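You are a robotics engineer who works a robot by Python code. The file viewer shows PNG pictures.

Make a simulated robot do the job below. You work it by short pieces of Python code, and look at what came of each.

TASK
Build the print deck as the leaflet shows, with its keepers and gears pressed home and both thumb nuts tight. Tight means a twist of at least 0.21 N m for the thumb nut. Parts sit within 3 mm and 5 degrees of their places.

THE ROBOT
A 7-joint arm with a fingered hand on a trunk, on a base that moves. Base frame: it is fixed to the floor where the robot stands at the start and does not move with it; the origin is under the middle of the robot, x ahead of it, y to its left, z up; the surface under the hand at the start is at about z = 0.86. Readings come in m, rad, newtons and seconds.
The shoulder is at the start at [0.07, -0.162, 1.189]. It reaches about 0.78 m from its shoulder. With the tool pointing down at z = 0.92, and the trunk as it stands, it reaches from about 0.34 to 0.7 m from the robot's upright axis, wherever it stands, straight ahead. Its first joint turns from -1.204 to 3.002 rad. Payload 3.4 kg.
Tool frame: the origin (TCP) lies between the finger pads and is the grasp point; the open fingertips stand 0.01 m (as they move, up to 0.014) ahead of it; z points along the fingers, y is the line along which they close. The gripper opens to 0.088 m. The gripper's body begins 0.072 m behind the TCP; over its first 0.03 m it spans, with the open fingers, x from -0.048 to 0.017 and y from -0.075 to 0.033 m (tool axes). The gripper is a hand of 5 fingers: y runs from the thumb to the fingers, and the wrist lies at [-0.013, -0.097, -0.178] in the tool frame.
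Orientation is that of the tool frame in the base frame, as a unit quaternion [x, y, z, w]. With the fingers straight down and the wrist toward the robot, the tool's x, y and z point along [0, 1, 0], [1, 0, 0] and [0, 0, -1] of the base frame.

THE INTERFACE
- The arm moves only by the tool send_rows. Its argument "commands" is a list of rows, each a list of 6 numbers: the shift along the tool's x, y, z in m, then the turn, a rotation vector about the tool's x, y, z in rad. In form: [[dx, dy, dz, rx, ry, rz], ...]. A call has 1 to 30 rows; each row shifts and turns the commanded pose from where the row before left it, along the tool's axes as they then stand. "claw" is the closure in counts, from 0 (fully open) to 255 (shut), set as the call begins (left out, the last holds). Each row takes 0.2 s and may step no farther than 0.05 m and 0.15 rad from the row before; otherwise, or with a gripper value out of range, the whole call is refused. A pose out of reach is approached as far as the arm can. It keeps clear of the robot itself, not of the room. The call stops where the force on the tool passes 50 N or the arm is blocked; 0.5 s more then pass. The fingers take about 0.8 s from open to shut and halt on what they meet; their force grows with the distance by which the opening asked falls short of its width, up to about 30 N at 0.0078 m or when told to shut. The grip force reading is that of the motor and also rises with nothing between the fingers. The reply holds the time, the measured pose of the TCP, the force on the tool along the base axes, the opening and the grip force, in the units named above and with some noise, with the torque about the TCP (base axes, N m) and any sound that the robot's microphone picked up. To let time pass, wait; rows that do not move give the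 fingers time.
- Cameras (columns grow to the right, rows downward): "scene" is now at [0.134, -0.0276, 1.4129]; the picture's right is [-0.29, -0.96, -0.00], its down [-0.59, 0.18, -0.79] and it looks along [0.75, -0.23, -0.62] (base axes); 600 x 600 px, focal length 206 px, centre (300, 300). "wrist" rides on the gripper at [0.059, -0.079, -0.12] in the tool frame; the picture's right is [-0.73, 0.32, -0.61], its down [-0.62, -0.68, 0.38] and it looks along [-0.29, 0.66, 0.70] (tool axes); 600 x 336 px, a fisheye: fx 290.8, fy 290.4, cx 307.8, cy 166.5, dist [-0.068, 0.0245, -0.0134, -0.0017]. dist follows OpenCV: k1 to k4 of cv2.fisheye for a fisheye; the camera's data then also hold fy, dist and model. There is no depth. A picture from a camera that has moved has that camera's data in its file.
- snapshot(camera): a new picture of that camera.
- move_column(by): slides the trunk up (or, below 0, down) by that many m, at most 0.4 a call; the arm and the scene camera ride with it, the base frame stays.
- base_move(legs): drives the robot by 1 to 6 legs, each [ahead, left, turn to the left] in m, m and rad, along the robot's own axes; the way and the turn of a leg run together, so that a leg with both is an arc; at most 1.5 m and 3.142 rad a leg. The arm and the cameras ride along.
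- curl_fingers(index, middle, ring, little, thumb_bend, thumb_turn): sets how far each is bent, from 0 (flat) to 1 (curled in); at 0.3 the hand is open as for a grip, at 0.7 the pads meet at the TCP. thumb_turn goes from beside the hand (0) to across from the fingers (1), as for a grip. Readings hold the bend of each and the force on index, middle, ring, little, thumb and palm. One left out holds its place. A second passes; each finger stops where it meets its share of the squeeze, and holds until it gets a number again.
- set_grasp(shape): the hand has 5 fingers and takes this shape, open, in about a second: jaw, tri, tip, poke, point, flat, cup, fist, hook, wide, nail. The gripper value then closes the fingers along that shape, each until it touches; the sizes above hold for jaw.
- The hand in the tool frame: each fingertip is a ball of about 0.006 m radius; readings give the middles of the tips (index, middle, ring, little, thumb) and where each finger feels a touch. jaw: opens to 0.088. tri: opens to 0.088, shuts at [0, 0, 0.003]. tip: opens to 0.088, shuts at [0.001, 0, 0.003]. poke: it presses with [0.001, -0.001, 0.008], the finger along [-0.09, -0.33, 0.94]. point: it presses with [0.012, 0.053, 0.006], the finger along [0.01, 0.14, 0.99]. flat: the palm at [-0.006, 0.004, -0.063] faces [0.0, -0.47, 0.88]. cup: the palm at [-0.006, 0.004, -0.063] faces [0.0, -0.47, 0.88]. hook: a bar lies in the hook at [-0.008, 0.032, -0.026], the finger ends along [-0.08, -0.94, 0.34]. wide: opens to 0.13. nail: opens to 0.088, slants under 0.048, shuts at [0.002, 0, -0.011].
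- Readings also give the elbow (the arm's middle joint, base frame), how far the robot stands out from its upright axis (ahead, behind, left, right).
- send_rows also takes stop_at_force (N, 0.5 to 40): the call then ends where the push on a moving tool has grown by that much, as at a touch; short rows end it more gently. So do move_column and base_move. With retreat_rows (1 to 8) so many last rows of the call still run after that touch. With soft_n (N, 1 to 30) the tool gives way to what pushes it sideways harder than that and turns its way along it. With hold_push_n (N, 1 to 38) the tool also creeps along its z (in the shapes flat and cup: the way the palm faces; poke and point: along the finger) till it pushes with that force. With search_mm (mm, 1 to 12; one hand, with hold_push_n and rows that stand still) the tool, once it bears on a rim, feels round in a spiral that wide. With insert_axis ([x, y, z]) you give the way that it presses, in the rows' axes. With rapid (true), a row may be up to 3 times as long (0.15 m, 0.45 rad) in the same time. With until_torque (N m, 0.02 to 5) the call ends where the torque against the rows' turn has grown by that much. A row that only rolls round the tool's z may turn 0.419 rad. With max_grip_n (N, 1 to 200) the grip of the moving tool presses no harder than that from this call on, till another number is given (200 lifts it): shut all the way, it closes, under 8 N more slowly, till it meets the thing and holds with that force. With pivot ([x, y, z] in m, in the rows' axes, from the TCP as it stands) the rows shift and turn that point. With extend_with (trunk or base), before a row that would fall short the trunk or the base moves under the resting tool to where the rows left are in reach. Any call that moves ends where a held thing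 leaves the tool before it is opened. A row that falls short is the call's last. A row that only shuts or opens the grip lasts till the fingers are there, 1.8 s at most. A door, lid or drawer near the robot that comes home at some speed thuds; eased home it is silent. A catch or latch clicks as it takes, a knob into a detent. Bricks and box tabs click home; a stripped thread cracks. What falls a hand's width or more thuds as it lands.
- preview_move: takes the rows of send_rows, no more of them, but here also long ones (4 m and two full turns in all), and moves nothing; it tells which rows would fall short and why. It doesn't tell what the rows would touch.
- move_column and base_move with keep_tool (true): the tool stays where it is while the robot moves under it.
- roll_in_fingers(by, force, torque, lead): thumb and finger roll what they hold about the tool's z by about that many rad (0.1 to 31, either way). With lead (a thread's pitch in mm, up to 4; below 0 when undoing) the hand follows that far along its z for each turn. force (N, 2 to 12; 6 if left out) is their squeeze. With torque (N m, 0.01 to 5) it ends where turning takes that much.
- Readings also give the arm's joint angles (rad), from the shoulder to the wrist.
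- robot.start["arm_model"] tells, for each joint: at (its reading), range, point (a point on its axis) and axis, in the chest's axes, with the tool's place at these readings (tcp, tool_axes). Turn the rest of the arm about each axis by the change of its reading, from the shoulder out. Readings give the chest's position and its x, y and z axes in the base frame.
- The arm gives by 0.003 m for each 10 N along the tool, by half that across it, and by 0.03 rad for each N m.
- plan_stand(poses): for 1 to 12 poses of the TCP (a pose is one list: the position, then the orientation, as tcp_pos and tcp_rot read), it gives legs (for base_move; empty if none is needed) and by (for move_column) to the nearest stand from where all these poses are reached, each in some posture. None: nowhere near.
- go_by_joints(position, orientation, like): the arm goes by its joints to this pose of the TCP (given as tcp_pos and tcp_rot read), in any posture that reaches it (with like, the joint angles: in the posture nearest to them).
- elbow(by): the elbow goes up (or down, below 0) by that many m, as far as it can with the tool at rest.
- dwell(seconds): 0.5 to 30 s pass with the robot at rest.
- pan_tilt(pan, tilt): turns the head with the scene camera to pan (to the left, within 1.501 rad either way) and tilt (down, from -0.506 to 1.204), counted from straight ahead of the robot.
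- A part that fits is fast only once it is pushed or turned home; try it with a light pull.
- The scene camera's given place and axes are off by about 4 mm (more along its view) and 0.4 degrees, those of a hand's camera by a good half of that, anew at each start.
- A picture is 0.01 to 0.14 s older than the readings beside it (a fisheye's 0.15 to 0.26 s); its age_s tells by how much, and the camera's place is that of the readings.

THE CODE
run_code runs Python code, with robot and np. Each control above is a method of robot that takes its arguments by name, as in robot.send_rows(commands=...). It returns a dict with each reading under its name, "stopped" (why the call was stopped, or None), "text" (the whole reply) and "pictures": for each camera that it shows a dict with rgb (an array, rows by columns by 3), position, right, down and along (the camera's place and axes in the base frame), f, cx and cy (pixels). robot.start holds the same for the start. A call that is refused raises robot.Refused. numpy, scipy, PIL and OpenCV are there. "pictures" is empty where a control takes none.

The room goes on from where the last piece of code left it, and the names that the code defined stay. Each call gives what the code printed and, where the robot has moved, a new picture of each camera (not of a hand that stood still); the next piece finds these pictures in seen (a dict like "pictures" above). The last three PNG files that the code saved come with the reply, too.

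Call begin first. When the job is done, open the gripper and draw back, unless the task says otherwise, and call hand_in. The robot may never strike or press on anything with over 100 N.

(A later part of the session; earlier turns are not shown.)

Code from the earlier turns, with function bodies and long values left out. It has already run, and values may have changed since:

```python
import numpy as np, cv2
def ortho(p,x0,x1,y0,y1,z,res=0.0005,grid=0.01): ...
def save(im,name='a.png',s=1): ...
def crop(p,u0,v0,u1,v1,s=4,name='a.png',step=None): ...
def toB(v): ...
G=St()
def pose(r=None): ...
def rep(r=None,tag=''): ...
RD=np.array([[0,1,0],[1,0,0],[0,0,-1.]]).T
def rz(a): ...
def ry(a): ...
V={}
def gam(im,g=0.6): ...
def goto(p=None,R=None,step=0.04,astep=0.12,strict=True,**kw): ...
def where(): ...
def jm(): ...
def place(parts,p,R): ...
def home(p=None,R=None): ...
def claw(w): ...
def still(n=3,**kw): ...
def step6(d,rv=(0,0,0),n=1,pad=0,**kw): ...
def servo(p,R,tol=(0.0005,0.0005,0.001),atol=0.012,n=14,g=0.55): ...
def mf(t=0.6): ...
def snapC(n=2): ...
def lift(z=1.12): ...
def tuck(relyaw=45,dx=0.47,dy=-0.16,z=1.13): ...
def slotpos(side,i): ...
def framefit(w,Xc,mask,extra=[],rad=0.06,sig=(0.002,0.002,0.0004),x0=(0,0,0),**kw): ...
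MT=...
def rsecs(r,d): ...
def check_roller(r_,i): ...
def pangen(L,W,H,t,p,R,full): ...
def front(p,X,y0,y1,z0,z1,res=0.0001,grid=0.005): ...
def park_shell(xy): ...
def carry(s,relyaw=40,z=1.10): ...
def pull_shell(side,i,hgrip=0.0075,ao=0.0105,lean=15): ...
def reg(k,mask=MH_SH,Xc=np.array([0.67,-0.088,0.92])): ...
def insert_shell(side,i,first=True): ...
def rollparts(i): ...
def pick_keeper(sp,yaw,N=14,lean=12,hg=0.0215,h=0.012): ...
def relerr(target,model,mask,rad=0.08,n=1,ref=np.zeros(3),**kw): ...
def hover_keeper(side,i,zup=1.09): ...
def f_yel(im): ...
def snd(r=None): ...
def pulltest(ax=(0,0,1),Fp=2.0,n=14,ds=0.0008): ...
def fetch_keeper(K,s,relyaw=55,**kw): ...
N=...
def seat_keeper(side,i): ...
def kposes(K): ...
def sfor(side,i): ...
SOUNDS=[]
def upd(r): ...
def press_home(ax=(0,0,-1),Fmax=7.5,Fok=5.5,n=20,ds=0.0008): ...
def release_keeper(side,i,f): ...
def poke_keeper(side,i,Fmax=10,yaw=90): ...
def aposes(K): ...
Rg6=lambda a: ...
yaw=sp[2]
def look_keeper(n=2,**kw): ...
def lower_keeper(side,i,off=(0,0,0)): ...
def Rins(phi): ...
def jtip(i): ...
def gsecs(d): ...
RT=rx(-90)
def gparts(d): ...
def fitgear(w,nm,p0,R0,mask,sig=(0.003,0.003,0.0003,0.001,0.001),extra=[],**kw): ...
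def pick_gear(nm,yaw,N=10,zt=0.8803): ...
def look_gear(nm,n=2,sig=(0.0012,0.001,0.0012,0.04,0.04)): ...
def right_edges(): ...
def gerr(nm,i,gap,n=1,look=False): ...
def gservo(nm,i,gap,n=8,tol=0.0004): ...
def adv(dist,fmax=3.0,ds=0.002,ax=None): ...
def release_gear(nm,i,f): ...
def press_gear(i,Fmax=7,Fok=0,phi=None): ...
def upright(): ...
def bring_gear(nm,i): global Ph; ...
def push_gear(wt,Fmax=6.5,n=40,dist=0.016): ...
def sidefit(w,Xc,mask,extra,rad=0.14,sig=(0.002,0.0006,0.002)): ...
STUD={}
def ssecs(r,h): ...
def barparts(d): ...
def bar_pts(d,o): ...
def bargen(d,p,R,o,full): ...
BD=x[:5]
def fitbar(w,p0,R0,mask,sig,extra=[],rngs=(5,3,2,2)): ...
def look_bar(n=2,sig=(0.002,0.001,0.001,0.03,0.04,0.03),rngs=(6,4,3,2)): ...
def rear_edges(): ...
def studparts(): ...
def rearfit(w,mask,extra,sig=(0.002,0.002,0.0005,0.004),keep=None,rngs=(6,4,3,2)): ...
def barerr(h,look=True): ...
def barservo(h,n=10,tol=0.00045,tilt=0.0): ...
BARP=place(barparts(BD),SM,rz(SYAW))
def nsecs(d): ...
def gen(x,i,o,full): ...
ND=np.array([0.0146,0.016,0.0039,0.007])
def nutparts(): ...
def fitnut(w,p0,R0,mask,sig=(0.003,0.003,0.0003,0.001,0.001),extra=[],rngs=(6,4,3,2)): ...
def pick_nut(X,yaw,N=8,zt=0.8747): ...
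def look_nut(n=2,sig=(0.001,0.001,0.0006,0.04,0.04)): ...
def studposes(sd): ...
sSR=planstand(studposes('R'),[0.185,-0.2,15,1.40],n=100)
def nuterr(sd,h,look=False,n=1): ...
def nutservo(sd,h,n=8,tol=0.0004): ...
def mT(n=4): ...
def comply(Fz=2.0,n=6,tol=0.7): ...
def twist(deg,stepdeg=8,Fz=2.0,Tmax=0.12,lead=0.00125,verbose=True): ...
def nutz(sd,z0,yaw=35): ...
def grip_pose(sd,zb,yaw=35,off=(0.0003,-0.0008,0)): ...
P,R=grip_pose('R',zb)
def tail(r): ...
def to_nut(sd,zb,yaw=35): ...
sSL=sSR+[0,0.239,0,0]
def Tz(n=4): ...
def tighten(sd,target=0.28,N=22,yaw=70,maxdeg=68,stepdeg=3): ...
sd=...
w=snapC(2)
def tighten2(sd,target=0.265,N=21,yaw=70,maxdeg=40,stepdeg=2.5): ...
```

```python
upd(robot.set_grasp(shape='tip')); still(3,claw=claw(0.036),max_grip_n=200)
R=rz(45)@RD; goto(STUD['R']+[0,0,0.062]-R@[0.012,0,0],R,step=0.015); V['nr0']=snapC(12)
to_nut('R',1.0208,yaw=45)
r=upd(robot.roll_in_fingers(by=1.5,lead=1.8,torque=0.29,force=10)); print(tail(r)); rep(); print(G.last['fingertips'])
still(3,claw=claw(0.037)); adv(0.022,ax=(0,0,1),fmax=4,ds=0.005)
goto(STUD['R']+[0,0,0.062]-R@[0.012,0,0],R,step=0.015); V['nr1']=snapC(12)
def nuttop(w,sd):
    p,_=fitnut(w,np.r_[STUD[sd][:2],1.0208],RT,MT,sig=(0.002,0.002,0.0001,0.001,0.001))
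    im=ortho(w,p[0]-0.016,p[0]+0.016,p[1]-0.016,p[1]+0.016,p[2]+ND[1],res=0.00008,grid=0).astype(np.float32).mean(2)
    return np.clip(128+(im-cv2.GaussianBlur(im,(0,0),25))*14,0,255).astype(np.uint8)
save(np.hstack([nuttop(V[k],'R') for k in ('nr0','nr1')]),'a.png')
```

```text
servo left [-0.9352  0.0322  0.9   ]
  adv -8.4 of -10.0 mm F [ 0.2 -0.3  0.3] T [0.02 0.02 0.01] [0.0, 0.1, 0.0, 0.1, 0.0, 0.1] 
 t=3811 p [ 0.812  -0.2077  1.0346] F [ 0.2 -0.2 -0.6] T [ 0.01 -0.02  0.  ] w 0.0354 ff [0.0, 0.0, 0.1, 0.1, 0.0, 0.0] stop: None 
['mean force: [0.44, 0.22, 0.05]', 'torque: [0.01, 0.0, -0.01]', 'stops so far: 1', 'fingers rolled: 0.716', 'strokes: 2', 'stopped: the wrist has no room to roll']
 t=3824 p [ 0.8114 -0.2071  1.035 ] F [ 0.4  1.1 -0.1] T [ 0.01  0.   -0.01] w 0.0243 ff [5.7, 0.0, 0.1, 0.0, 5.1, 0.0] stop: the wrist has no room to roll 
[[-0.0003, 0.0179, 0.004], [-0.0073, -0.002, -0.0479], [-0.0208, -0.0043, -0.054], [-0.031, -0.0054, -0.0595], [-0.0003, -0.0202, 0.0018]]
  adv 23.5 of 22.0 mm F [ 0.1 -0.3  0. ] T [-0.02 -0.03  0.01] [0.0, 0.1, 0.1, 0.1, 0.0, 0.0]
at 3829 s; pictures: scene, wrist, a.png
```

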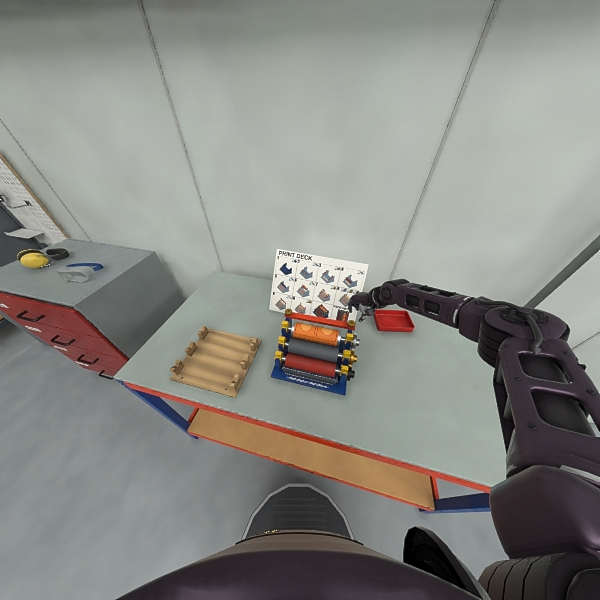

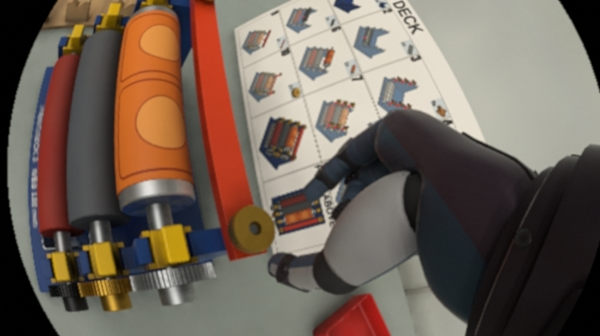

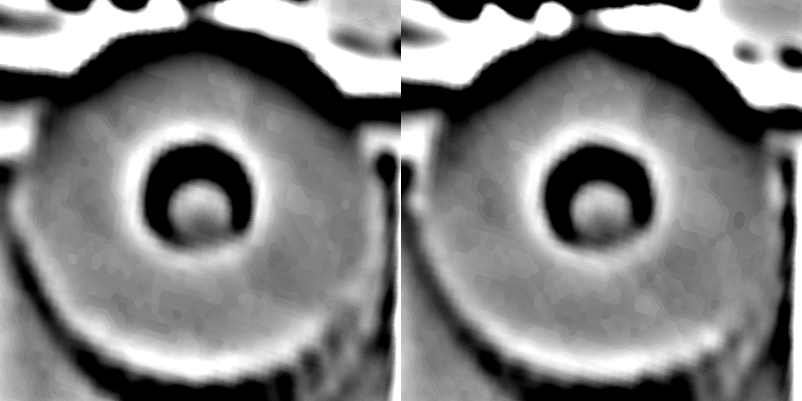

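```python
import inspect
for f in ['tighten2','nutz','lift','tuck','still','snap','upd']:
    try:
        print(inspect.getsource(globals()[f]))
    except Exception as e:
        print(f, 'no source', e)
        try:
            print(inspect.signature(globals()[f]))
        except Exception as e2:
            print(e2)
print(SOUNDS[-12:])
rep()
```

```text
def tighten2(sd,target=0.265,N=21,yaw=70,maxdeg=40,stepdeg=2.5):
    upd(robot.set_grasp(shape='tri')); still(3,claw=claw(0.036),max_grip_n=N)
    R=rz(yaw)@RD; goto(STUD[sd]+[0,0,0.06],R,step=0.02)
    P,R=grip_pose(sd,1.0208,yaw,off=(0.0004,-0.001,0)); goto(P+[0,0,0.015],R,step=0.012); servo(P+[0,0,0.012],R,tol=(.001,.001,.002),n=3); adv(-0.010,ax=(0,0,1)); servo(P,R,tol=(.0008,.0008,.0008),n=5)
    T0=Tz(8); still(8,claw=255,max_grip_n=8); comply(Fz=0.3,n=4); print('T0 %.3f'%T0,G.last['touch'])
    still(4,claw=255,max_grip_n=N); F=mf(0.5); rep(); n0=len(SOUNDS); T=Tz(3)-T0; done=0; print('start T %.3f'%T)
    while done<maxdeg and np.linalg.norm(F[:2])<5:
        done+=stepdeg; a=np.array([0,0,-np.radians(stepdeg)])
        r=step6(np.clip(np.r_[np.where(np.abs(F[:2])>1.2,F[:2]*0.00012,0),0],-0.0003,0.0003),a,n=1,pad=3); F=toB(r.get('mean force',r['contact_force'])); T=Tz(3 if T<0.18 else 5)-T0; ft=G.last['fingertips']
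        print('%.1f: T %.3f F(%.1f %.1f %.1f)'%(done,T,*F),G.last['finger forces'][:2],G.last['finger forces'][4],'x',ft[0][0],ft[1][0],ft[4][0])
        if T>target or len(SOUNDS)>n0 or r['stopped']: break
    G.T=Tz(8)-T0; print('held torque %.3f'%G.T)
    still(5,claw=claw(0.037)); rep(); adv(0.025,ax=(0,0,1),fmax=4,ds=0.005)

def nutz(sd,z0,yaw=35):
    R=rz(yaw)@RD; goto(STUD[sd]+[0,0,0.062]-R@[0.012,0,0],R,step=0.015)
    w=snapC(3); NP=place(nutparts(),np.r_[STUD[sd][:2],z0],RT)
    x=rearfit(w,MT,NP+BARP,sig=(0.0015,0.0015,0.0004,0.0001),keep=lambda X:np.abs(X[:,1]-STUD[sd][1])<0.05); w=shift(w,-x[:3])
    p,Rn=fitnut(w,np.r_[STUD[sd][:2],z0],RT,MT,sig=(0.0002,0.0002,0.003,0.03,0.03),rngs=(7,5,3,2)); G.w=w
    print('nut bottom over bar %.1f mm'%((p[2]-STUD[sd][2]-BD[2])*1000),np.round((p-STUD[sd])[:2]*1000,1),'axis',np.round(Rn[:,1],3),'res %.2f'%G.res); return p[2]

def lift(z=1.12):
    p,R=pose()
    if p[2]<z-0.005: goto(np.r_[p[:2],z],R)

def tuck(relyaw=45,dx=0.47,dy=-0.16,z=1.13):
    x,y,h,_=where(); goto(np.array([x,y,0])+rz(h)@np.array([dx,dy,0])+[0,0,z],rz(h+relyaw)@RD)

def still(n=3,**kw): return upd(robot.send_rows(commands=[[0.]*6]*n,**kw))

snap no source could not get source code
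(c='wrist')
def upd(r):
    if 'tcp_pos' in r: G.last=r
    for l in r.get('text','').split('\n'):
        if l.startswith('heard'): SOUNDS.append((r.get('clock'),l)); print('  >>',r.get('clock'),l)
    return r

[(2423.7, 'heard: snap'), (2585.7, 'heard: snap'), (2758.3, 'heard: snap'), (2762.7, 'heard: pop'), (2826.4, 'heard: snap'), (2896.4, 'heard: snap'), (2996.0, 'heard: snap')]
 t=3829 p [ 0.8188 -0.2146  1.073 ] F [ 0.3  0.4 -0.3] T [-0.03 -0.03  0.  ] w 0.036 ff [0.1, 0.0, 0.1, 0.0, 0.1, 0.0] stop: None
at 3829 s; pictures: none, as the robot has not moved
```

```python
lift(1.085)
tighten2('R',target=0.24,N=21,maxdeg=25)
rep()
```

```text
adv -10.0 of -10.0 mm F [-0.1  0.   0.5] T [0.02 0.02 0.  ] [0.0, 0.0, 0.1, 0.1, 0.0, 0.1] 
T0 -0.002 [[0.0065, 0.0137, 0.0037], [-0.0052, 0.0134, 0.0031], None, None, [0.0011, -0.0169, 0.0038]]
 t=3846 p [ 0.813  -0.2062  1.035 ] F [-0.6 -0.8 -0.3] T [0.02 0.03 0.06] w 0.0218 ff [6.1, 5.4, 0.0, 0.1, 13.9, 0.1] stop: None 
start T 0.046
2.5: T 0.083 F(1.1 -0.4 0.2) [11.0, 9.2] 19.6 x 0.007 -0.0082 -0.0011
5.0: T 0.103 F(0.2 -1.3 -0.1) [10.5, 8.9] 19.5 x 0.007 -0.0078 -0.0005
7.5: T 0.143 F(-1.0 -1.0 -0.2) [10.8, 9.2] 19.4 x 0.007 -0.0082 -0.0017
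10.0: T 0.193 F(-1.0 0.4 0.1) [10.9, 8.6] 19.6 x 0.0069 -0.0082 0.0005
12.5: T 0.245 F(-1.6 1.4 0.1) [12.0, 9.9] 19.2 x 0.0072 -0.0082 0.0005
held torque 0.249
 t=3860 p [ 0.8126 -0.2076  1.035 ] F [-0.  -0.5  0.2] T [ 0.   -0.01  0.01] w 0.037 ff [0.1, 0.1, 0.0, 0.0, 0.0, 0.1] stop: None 
  adv 26.8 of 25.0 mm F [ 0.2 -0.  -0.1] T [-0.04  0.02 -0.02] [0.0, 0.0, 0.0, 0.1, 0.0, 0.0] 
 t=3862 p [ 0.8135 -0.2075  1.0618] F [ 0.  -0.1  0.3] T [-0.04  0.02 -0.02] w 0.037 ff [0.0, 0.0, 0.0, 0.1, 0.0, 0.0] stop: None
at 3861 s; pictures: scene, wrist
```

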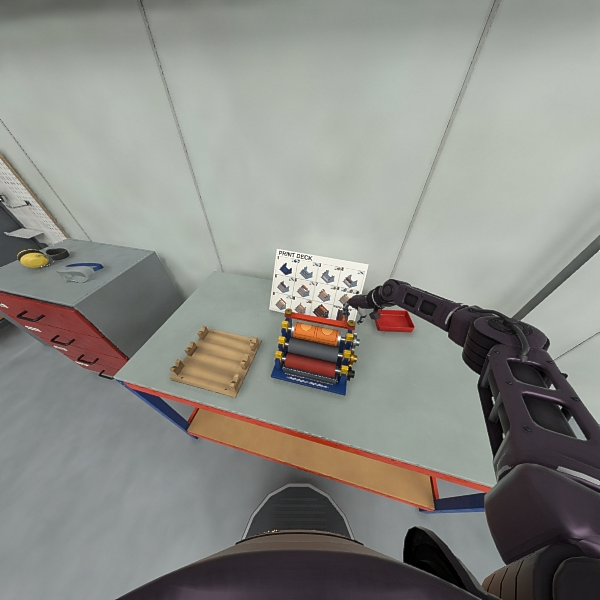

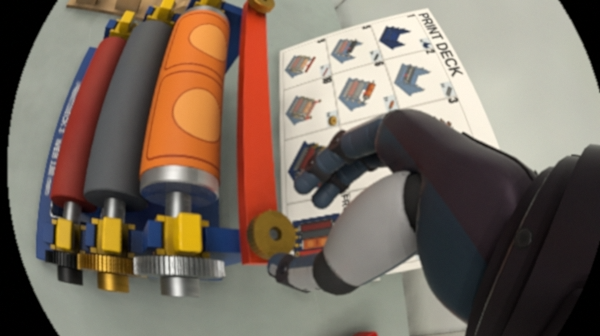

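```python
lift(1.13)
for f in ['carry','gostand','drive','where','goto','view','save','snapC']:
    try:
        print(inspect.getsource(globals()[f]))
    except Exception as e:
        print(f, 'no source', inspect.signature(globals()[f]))
print(where(), sSL, sSR)
rep()
```

```text
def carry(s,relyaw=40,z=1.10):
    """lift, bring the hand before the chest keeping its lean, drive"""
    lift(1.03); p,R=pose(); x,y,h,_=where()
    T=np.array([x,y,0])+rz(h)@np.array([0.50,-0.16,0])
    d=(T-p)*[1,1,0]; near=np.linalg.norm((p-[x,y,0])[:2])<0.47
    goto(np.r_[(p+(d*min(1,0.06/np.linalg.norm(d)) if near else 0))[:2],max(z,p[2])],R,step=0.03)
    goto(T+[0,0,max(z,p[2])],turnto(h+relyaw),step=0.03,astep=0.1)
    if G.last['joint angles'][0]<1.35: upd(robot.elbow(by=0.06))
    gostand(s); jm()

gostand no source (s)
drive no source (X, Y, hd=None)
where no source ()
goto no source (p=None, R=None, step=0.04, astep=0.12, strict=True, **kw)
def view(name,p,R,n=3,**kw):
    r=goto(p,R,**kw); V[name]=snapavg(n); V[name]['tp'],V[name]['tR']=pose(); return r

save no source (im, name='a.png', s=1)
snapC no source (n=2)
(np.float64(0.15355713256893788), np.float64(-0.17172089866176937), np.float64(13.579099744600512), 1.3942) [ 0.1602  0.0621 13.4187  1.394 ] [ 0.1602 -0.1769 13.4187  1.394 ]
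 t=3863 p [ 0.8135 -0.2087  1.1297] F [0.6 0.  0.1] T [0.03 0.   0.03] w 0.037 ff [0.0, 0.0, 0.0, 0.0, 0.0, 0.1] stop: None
at 3863 s; pictures: scene, wrist
```

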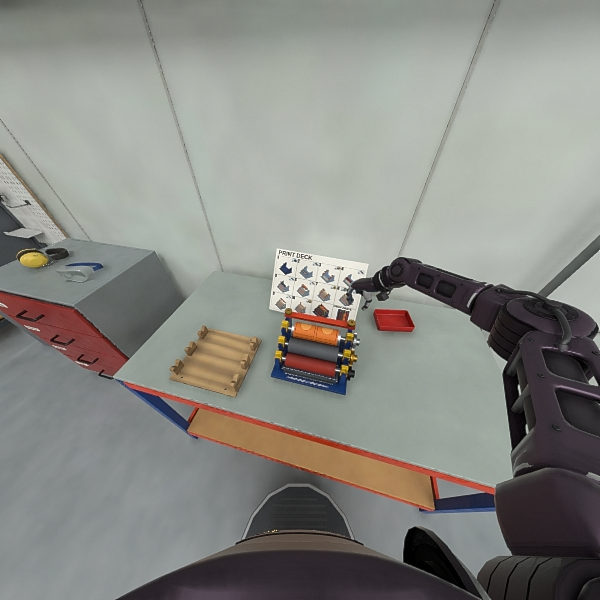

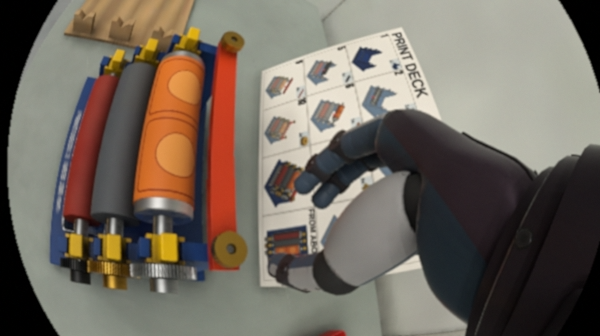

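```python
carry(sSL,relyaw=45,z=1.13)
print(where())
goto(STUD['L']+[0,0,0.11],rz(45)@RD,step=0.025)
z=nutz('L',1.0108)
rep()
```

```text
q [ 1.625  1.004 -1.951  1.892  1.361 -0.602  0.195] margin 0.6 stand [ 0.17   0.059 13.636  1.394]
(np.float64(0.17009602430567133), np.float64(0.05889637098671258), np.float64(13.636395524113595), 1.3943)
nut bottom over bar -11.8 mm [0. 0.] axis [-0.046 -0.011 -0.999] res 0.59
 t=3872 p [0.8162 0.0212 1.0745] F [ 0.1 -0.7  0.2] T [-0.01  0.03 -0.01] w 0.037 ff [0.1, 0.0, 0.0, 0.0, 0.1, 0.1] stop: None
at 3873 s; pictures: scene, wrist
```

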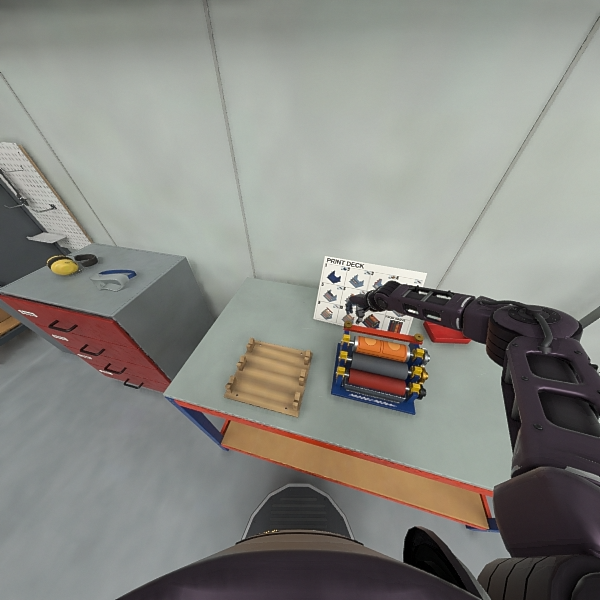

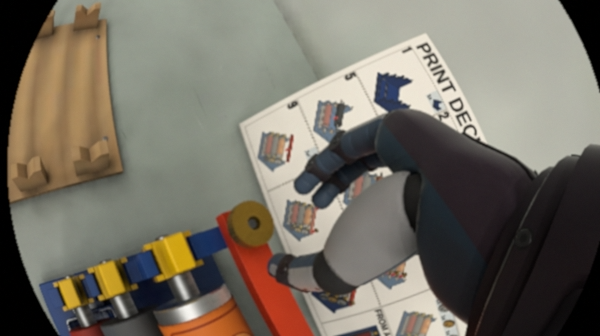

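```python
print(BD)
z=nutz('L',1.0208)
w=snapC(3); NP=place(nutparts(),np.r_[STUD['L'][:2],1.0208],RT)
x=rearfit(w,MT,NP+BARP,sig=(0.0015,0.0015,0.0004,0.0001),keep=lambda X:np.abs(X[:,1]-STUD['L'][1])<0.05)
print(z,np.round(x*1000,2))
rep()
```

```text
[0.2687 0.0234 0.0111 0.1196 0.0044]
nut bottom over bar -0.3 mm [0. 0.] axis [-0.011 -0.011 -1.   ] res 0.39
1.0210070857211613 [0.38 0.24 0.17 0.  ]
 t=3874 p [0.8176 0.0222 1.07  ] F [-0.3  0.8  0.4] T [ 0.03 -0.02  0.01] w 0.037 ff [0.0, 0.0, 0.0, 0.0, 0.0, 0.0] stop: None
at 3874 s; pictures: scene, wrist
```

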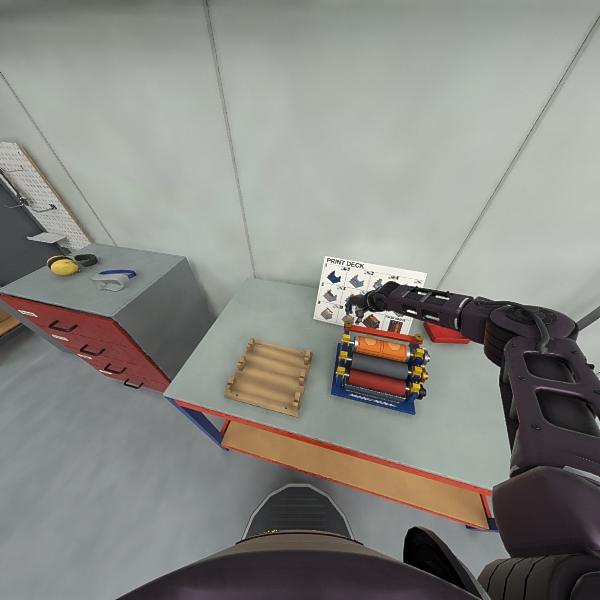

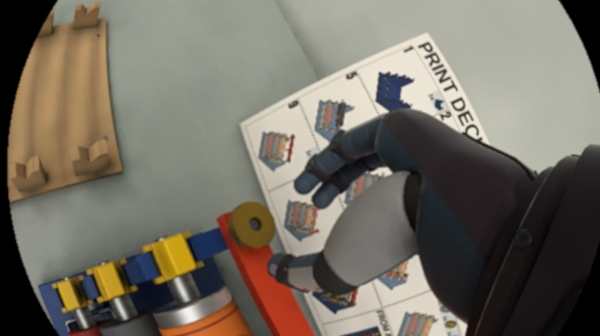

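```python
lift(1.085)
tighten2('L',target=0.235,N=21,maxdeg=25)
rep(); print(SOUNDS[-3:])
```

```text
servo left [-0.3213 -0.7599  1.    ]
  adv -10.1 of -10.0 mm F [ 0.4 -0.   0.1] T [-0.04  0.01  0.03] [0.0, 0.1, 0.0, 0.1, 0.0, 0.0] 
T0 -0.001 [[0.0063, 0.0141, 0.0033], [-0.0054, 0.0134, 0.0029], None, None, [0.0002, -0.0151, 0.003]]
 t=3893 p [0.8119 0.0318 1.035 ] F [ 2.  -2.9 -0.8] T [ 0.   -0.03 -0.02] w 0.0195 ff [9.4, 9.1, 0.0, 0.1, 21.2, 0.1] stop: None 
start T 0.018
2.5: T 0.101 F(-0.1 -2.6 -0.3) [11.0, 9.3] 21.6 x 0.0067 -0.0076 -0.0005
5.0: T 0.148 F(-0.0 -1.2 -0.0) [13.0, 9.6] 21.2 x 0.0067 -0.0081 -0.0005
7.5: T 0.218 F(-0.9 -0.4 0.0) [14.1, 8.8] 21.3 x 0.0083 -0.0081 -0.0005
10.0: T 0.249 F(0.9 -0.2 0.1) [12.9, 7.7] 21.3 x 0.0082 -0.0079 0.0
held torque 0.198
 t=3908 p [0.8128 0.0397 1.0368] F [-1.  -2.8  0.1] T [ 0.   -0.01  0.  ] w 0.0377 ff [0.0, 0.0, 0.1, 0.0, 3.0, 0.0] stop: None 
  adv 22.7 of 25.0 mm F [-0.1  0.   0.2] T [-0.    0.01 -0.02] [0.0, 0.0, 0.0, 0.0, 0.1, 0.0] 
 t=3910 p [0.813  0.0357 1.0595] F [0. 0. 0.] T [-0.    0.01 -0.02] w 0.0357 ff [0.0, 0.0, 0.0, 0.0, 0.1, 0.0] stop: None 
[(2826.4, 'heard: snap'), (2896.4, 'heard: snap'), (2996.0, 'heard: snap')]
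at 3910 s; pictures: scene, wrist
```

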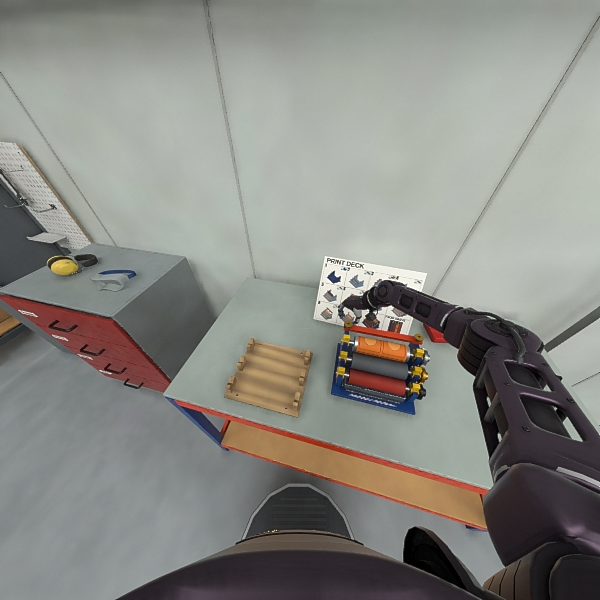

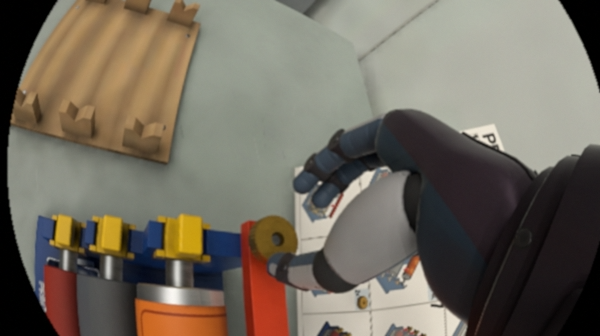

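```python
jm(); print(G.last['text'])
lift(1.09); jm()
z=nutz('L',1.0208); jm()
w=snapC(3); NP=place(nutparts(),np.r_[STUD['L'][:2],1.0208],RT)
x=rearfit(w,MT,NP+BARP,sig=(0.0015,0.0015,0.0004,0.0001),keep=lambda X:np.abs(X[:,1]-STUD['L'][1])<0.05)
print(z,np.round(x*1000,2))
print([ (np.round(j['range'],2)) for j in (robot.start['arm_model']['joints'] if 'joints' in robot.start['arm_model'] else [])])
```

```text
q [ 1.297  0.632 -1.644  1.012  1.897 -0.691 -0.644] margin 0.69 stand [ 0.17   0.059 13.636  1.394]
clock: 3910.2
tcp_pos: [0.7784, -0.2375, 1.0595]
tcp_rot: [0.418, 0.909, 0.002, -0.002]
contact_force: [0.0, 0.0, 0.0]
mean force: [-0.1, 0.04, 0.22]
torque: [0.0, 0.01, -0.02]
gripper_width: 0.0357
finger_force: 0.1
shape: tri
bend: [0.53, 0.53, 0.95, 0.96, 0.54, 1.0]
finger forces: [0.0, 0.0, 0.0, 0.0, 0.1, 0.0]
fingertips: [[0.0087, 0.0245, 0.0025], [-0.0066, 0.0239, 0.0028], [-0.021, -0.0061, -0.0473], [-0.03, -0.0062, -0.0521], [0.0, -0.0249, 0.0027]]
joint angles: [1.297, 0.632, -1.644, 1.012, 1.897, -0.691, -0.644]
elbow: [0.4675, -0.3517, 1.3196]
trunk travel left (down, up): [-0.881, 0.059]
robot x, y, heading: [0.18, -0.0012, -0.102]
stands out: [0.675, 0.261, 0.261, 0.385]
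chest position: [0.1783, -0.0031, 1.3943]
chest axes: [[0.9947, -0.1031, -0.0011], [0.1031, 0.9947, 0.0017], [0.001, -0.0018, 1.0]]
head pan, tilt: [0.0, 0.75]
stops so far: 1
q [ 1.358  0.665 -1.648  1.084  1.864 -0.73  -0.571] margin 0.68 stand [ 0.17   0.059 13.636  1.394]
nut bottom over bar 0.3 mm [0.  0.1] axis [ 0.002 -0.008 -1.   ] res 0.35
q [ 1.47   0.698 -1.929  1.271  1.388 -0.517  0.367] margin 0.52 stand [ 0.17   0.059 13.636  1.393]
1.0216533726934087 [ 0.52  1.25  0.17 -0.  ]
[]
at 3913 s; pictures: scene, wrist
```

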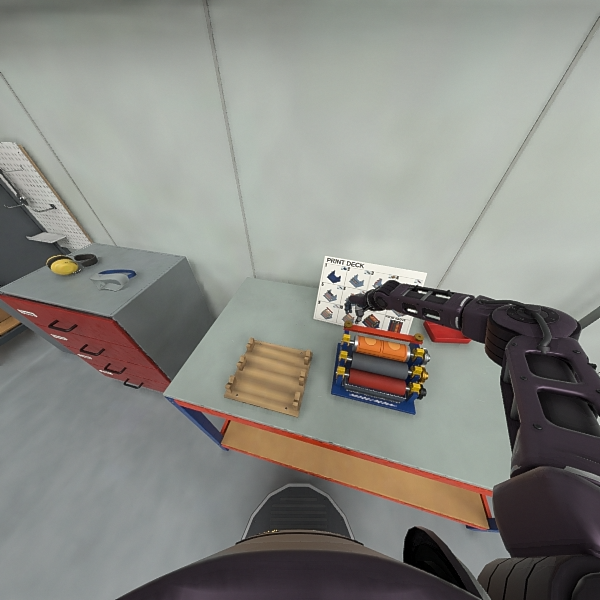

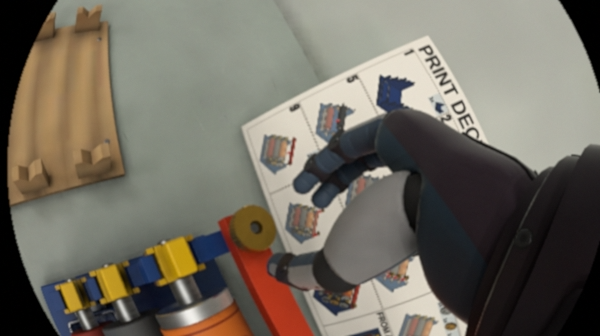

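```python
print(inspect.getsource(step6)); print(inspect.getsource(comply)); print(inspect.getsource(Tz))
sd='L'; N=21; yaw=65
lift(1.085)
upd(robot.set_grasp(shape='tri')); still(3,claw=claw(0.036),max_grip_n=N)
R=rz(yaw)@RD; goto(STUD[sd]+[0,0,0.06],R,step=0.02); still(5); jm()
P,R=grip_pose(sd,1.0208,yaw,off=(0.0004,-0.001,0)); P=P+[0.0002,0.0004,0]
goto(P+[0,0,0.015],R,step=0.012); servo(P+[0,0,0.012],R,tol=(.001,.001,.002),n=3); adv(-0.010,ax=(0,0,1)); servo(P,R,tol=(.0008,.0008,.0008),n=5)
rep(); jm()
T0=Tz(8); rep(); jm(); still(8,claw=255,max_grip_n=8); rep(); comply(Fz=0.3,n=4); print('T0 %.3f'%T0,G.last['touch']); rep(); jm(); print(P)
```

```text
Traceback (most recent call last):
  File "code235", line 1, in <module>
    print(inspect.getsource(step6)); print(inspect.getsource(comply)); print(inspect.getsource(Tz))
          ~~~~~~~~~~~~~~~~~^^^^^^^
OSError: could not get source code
at 3913 s; pictures: none, as the robot has not moved
```

```python
sd='L'; N=21; yaw=65
lift(1.085)
upd(robot.set_grasp(shape='tri')); still(3,claw=claw(0.036),max_grip_n=N)
R=rz(yaw)@RD; goto(STUD[sd]+[0,0,0.06],R,step=0.02); still(5); jm()
P,R=grip_pose(sd,1.0208,yaw,off=(0.0004,-0.001,0)); P=P+[0.0002,0.0004,0]
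goto(P+[0,0,0.015],R,step=0.012); servo(P+[0,0,0.012],R,tol=(.001,.001,.002),n=3); adv(-0.010,ax=(0,0,1)); servo(P,R,tol=(.0008,.0008,.0008),n=5)
rep(); jm()
T0=Tz(8); rep(); jm(); still(8,claw=255,max_grip_n=8); rep(); comply(Fz=0.3,n=4); print('T0 %.3f'%T0,G.last['touch']); rep(); jm(); print(P)
```

```text
q [ 1.314  0.635 -1.635  0.988  1.979 -0.754 -0.782] margin 0.66 stand [ 0.17   0.059 13.636  1.395]
  adv -11.1 of -10.0 mm F [-0.2 -0.   0.2] T [-0.02  0.02 -0.01] [0.1, 0.0, 0.1, 0.1, 0.0, 0.0] 
servo left [ 0.7175 -1.1072  1.1   ]
 t=3925 p [0.8114 0.0341 1.0342] F [ 0.  -0.1 -0.4] T [-0.01  0.01  0.02] w 0.0352 ff [0.0, 0.1, 0.0, 0.0, 0.1, 0.1] stop: None 
q [ 1.23   0.581 -1.59   0.881  1.991 -0.737 -0.881] margin 0.68 stand [ 0.17   0.059 13.636  1.395]
 t=3927 p [0.8116 0.0341 1.0345] F [-0.2  0.3  0.8] T [0.02 0.01 0.  ] w 0.0352 ff [0.1, 0.0, 0.1, 0.1, 0.1, 0.1] stop: None 
q [ 1.232  0.581 -1.59   0.88   1.991 -0.738 -0.883] margin 0.68 stand [ 0.17   0.059 13.636  1.395]
 t=3930 p [0.8136 0.0329 1.0351] F [1.4 0.4 0.7] T [ 0.   -0.01  0.03] w 0.0235 ff [2.2, 3.3, 0.1, 0.0, 4.1, 0.0] stop: None 
T0 0.001 [[0.007, 0.0124, 0.003], [-0.0056, 0.011, 0.0038], None, None, [0.0012, -0.0166, 0.0022]]
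 t=3933 p [0.813  0.0343 1.0362] F [-0.3  0.8  0.2] T [-0.02 -0.02 -0.01] w 0.0226 ff [2.0, 2.3, 0.0, 0.1, 4.4, 0.0] stop: None 
q [ 1.23   0.567 -1.581  0.852  1.998 -0.757 -0.895] margin 0.66 stand [ 0.17   0.059 13.636  1.395]
[0.8121 0.033  1.0353]
at 3933 s; pictures: scene, wrist
```

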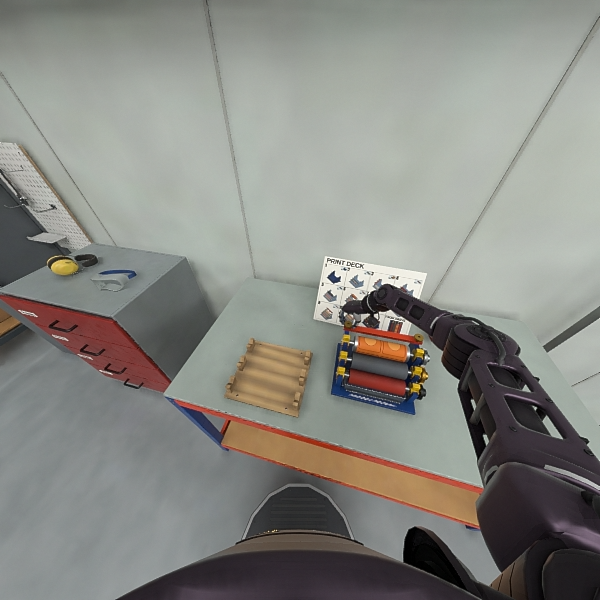

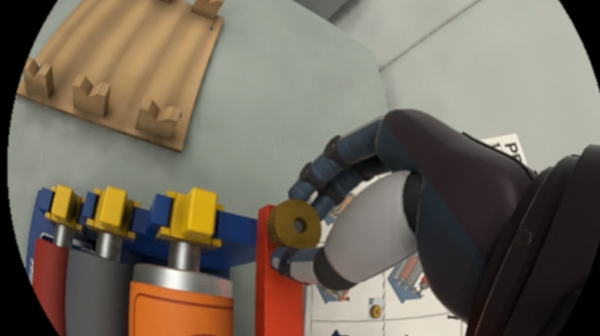

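```python
still(4,claw=255,max_grip_n=N); F=mf(0.5); rep(); n0=len(SOUNDS); T=Tz(3)-T0; done=0; print('start T %.3f'%T)
stepdeg=2.5
while done<25 and np.linalg.norm(F[:2])<5:
    sdg=stepdeg if T<0.2 else 1.5
    done+=sdg; a=np.array([0,0,-np.radians(sdg)])
    r=step6(np.clip(np.r_[np.where(np.abs(F[:2])>1.2,F[:2]*0.00012,0),0],-0.0003,0.0003),a,n=1,pad=3); F=toB(r.get('mean force',r['contact_force'])); T=Tz(3 if T<0.18 else 5)-T0; ft=G.last['fingertips']
    print('%.1f: T %.3f F(%.1f %.1f %.1f)'%(done,T,*F),G.last['finger forces'][:2],G.last['finger forces'][4],'x',ft[0][0],ft[1][0],ft[4][0],'y',ft[0][1],ft[1][1],ft[4][1],np.round(pose()[0],4))
    if T>0.24 or len(SOUNDS)>n0 or r['stopped']: break
G.T=Tz(6)-T0; print('held torque %.3f'%G.T); rep()
still(5,claw=claw(0.037)); rep(); adv(0.025,ax=(0,0,1),fmax=4,ds=0.005); rep()
```

```text
t=3934 p [0.8132 0.034  1.0362] F [-0.6 -1.2  0.5] T [ 0.03 -0.01  0.04] w 0.0195 ff [7.4, 7.3, 0.1, 0.0, 14.3, 0.0] stop: None 
start T 0.005
2.5: T 0.055 F(-0.5 -0.5 -0.0) [7.4, 7.0] 14.2 x 0.0071 -0.0065 -0.0004 y 0.0145 0.0133 -0.0206 [0.8131 0.0344 1.0361]
5.0: T 0.065 F(-0.7 0.2 -0.1) [10.6, 11.1] 20.1 x 0.0075 -0.0061 -0.0008 y 0.0155 0.0143 -0.0198 [0.8134 0.034  1.036 ]
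7.5: T 0.125 F(1.7 -1.7 0.0) [10.9, 11.8] 21.6 x 0.0075 -0.0061 -0.0021 y 0.0155 0.0143 -0.0205 [0.8132 0.034  1.0359]
10.0: T 0.165 F(1.8 -1.5 0.1) [10.6, 11.4] 19.3 x 0.0061 -0.0058 0.0001 y 0.0144 0.0141 -0.0211 [0.8131 0.0341 1.0361]
12.5: T 0.209 F(0.0 -0.2 -0.1) [10.9, 11.5] 19.9 x 0.0064 -0.0053 0.0001 y 0.0137 0.0135 -0.0211 [0.813  0.0342 1.036 ]
14.0: T 0.243 F(-0.3 0.1 -0.0) [10.7, 11.5] 20.0 x 0.0064 -0.0053 -0.0005 y 0.0137 0.0135 -0.0204 [0.8127 0.0343 1.036 ]
held torque 0.242
 t=3947 p [0.8127 0.0343 1.036 ] F [-0.5 -0.6 -0.2] T [ 0.03 -0.01  0.28] w 0.0184 ff [10.8, 11.5, 0.1, 0.0, 20.0, 0.0] stop: None 
 t=3949 p [0.8132 0.0341 1.0362] F [-0.  -0.2 -0.1] T [0.   0.02 0.  ] w 0.038 ff [0.1, 0.1, 0.0, 0.0, 0.0, 0.1] stop: None 
  adv 25.3 of 25.0 mm F [ 0.   0.  -0.3] T [-0.04  0.02 -0.03] [0.0, 0.1, 0.0, 0.1, 0.0, 0.0] 
 t=3951 p [0.8144 0.033  1.0615] F [ 0.1 -0.1 -0.1] T [-0.04  0.02 -0.03] w 0.038 ff [0.0, 0.1, 0.0, 0.1, 0.0, 0.0] stop: None
at 3951 s; pictures: scene, wrist
```

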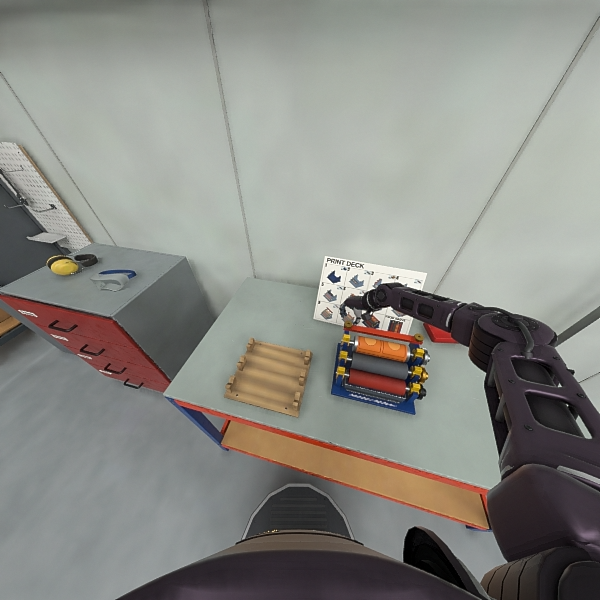

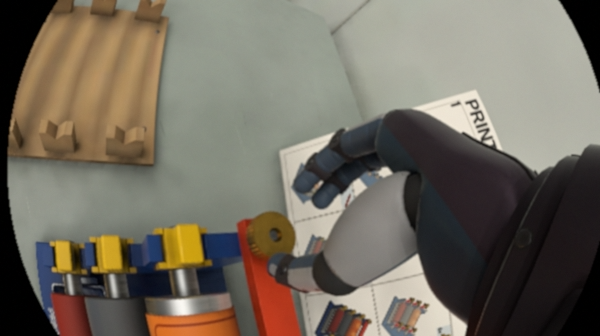

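```python
lift(1.12)
upd(robot.set_grasp(shape='jaw')); still(3,claw=0,max_grip_n=200)
goto(np.array([0.80,-0.13,1.15]),rz(55)@RD,step=0.03)
w=snapC(3)
from PIL import Image
Image.fromarray(np.clip(w['rgb'],0,255).astype(np.uint8)).resize((1500,840),Image.LANCZOS).save('final_w.png')
rep(); jm()
```

```text
t=3956 p [ 0.7997 -0.1314  1.1491] F [-0.   0.6 -0.8] T [ 0.02 -0.02  0.05] w 0.0827 ff [0.0, 0.1, 0.0, 0.0, 0.0, 0.1] stop: None 
q [ 1.489  1.059 -1.681  1.218  2.025 -0.86  -0.754] margin 0.55 stand [ 0.17   0.059 13.636  1.392]
at 3956 s; pictures: scene, wrist, final_w.png
```

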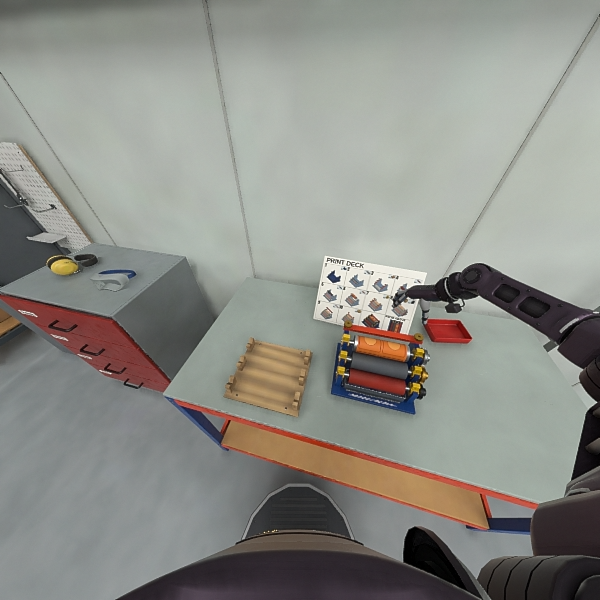

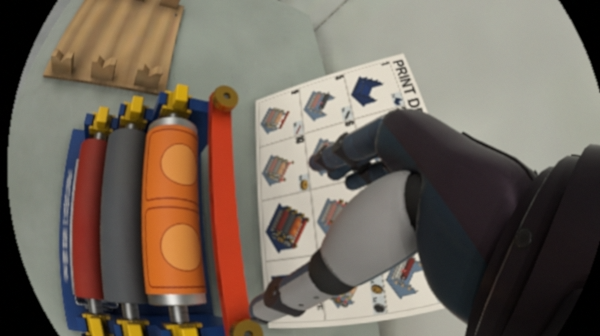

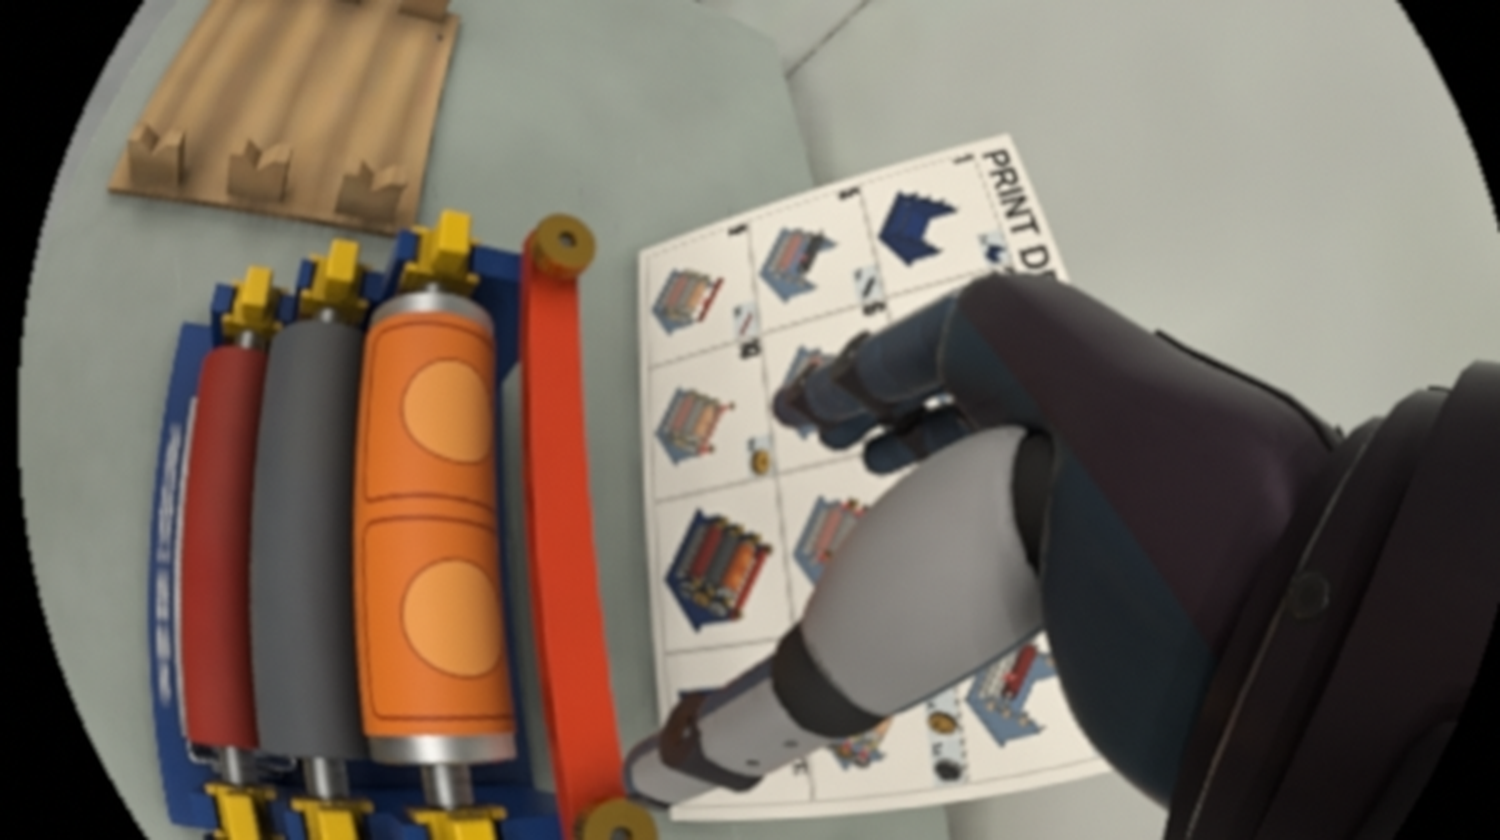

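```python
tuck(relyaw=45,dx=0.42,dy=-0.28,z=1.16)
dw=upd(robot.dwell(seconds=2))
s=robot.snapshot(camera='scene')['pictures']['scene']['rgb']
Image.fromarray(s[240:440,300:500]).resize((1000,1000),Image.LANCZOS).save('final_s.png')
rep(); print(SOUNDS[-3:])
```

```text
t=3960 p [ 0.6443 -0.1159  1.1619] F [0.  0.  0.5] T [ 0.02  0.02 -0.01] w 0.0827 ff [0.0, 0.0, 0.1, 0.0, 0.1, 0.0] stop: None 
[(2826.4, 'heard: snap'), (2896.4, 'heard: snap'), (2996.0, 'heard: snap')]
at 3960 s; pictures: scene, wrist, final_s.png
```

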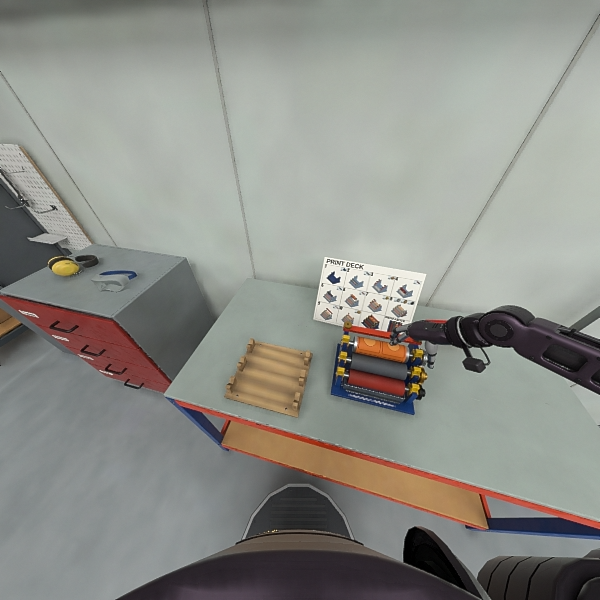

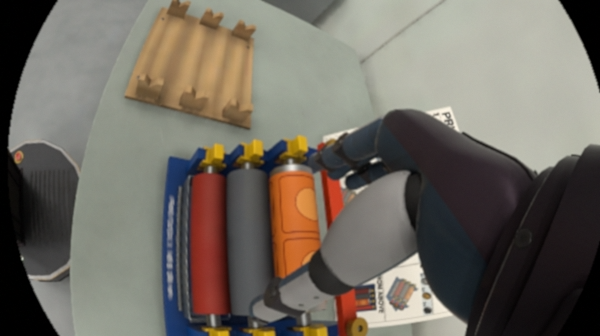

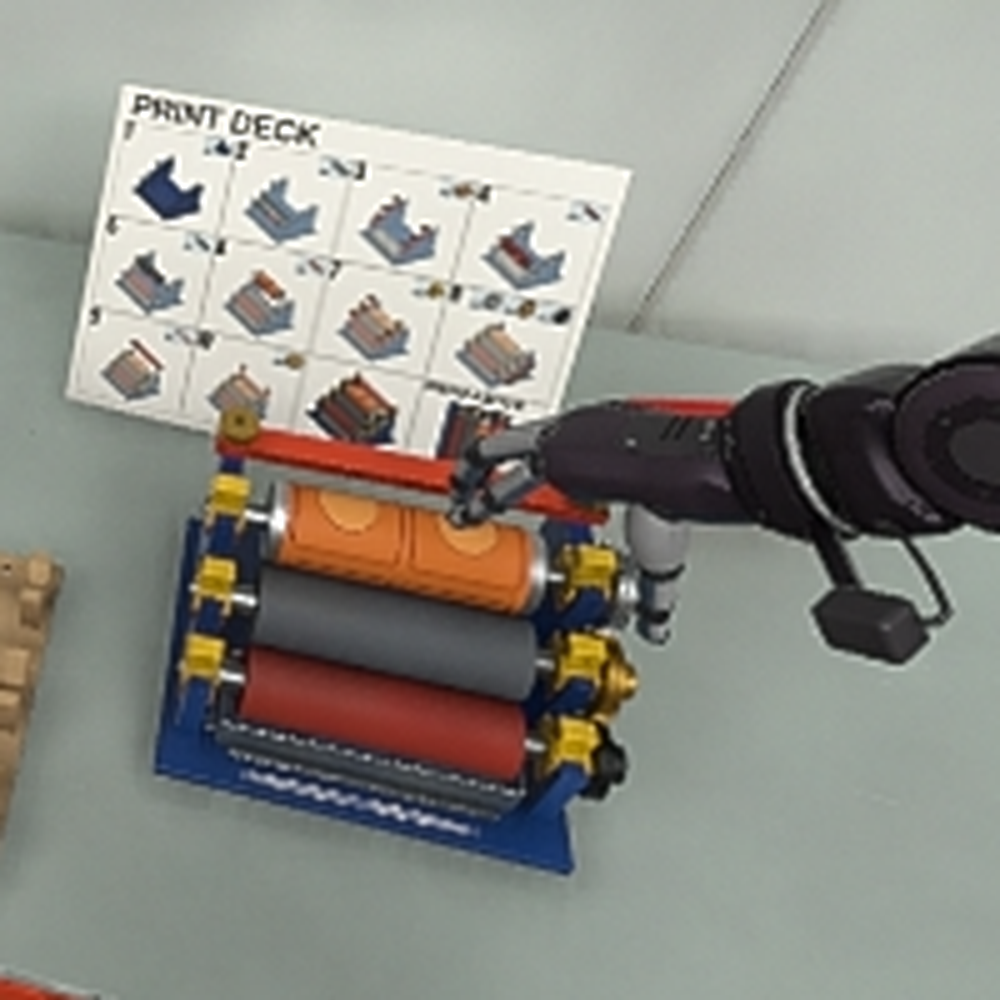

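```python
r=upd(robot.base_move(legs=[[-0.18,0,0]])); print(r['stopped']); rep(); print(SOUNDS[-1:])
```

```text
None
 t=3962 p [ 0.4741 -0.1573  1.1603] F [-0.6 -0.4 -0.3] T [0.04 0.04 0.01] w 0.0827 ff [0.1, 0.1, 0.0, 0.1, 0.1, 0.0] stop: None 
[(2996.0, 'heard: snap')]
at 3962 s; pictures: scene, wrist
```

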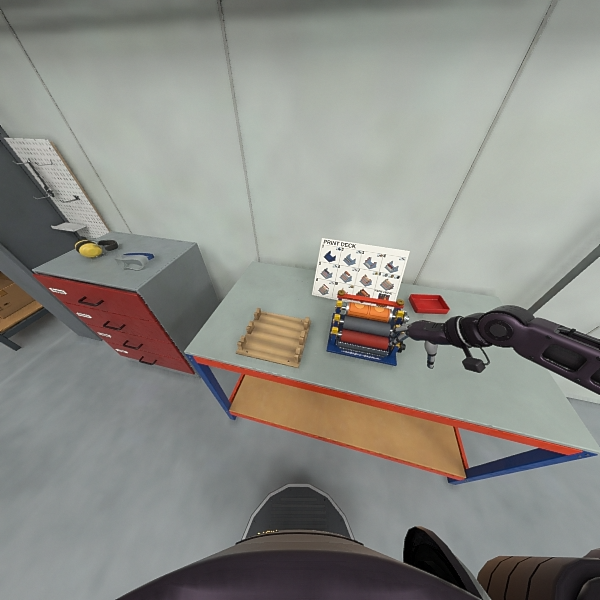

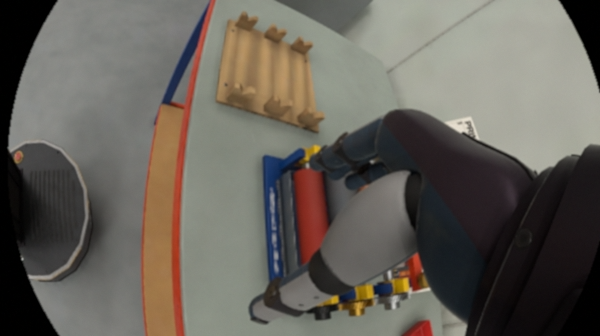

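Request:
hand_in()

```text
Handed in.
```

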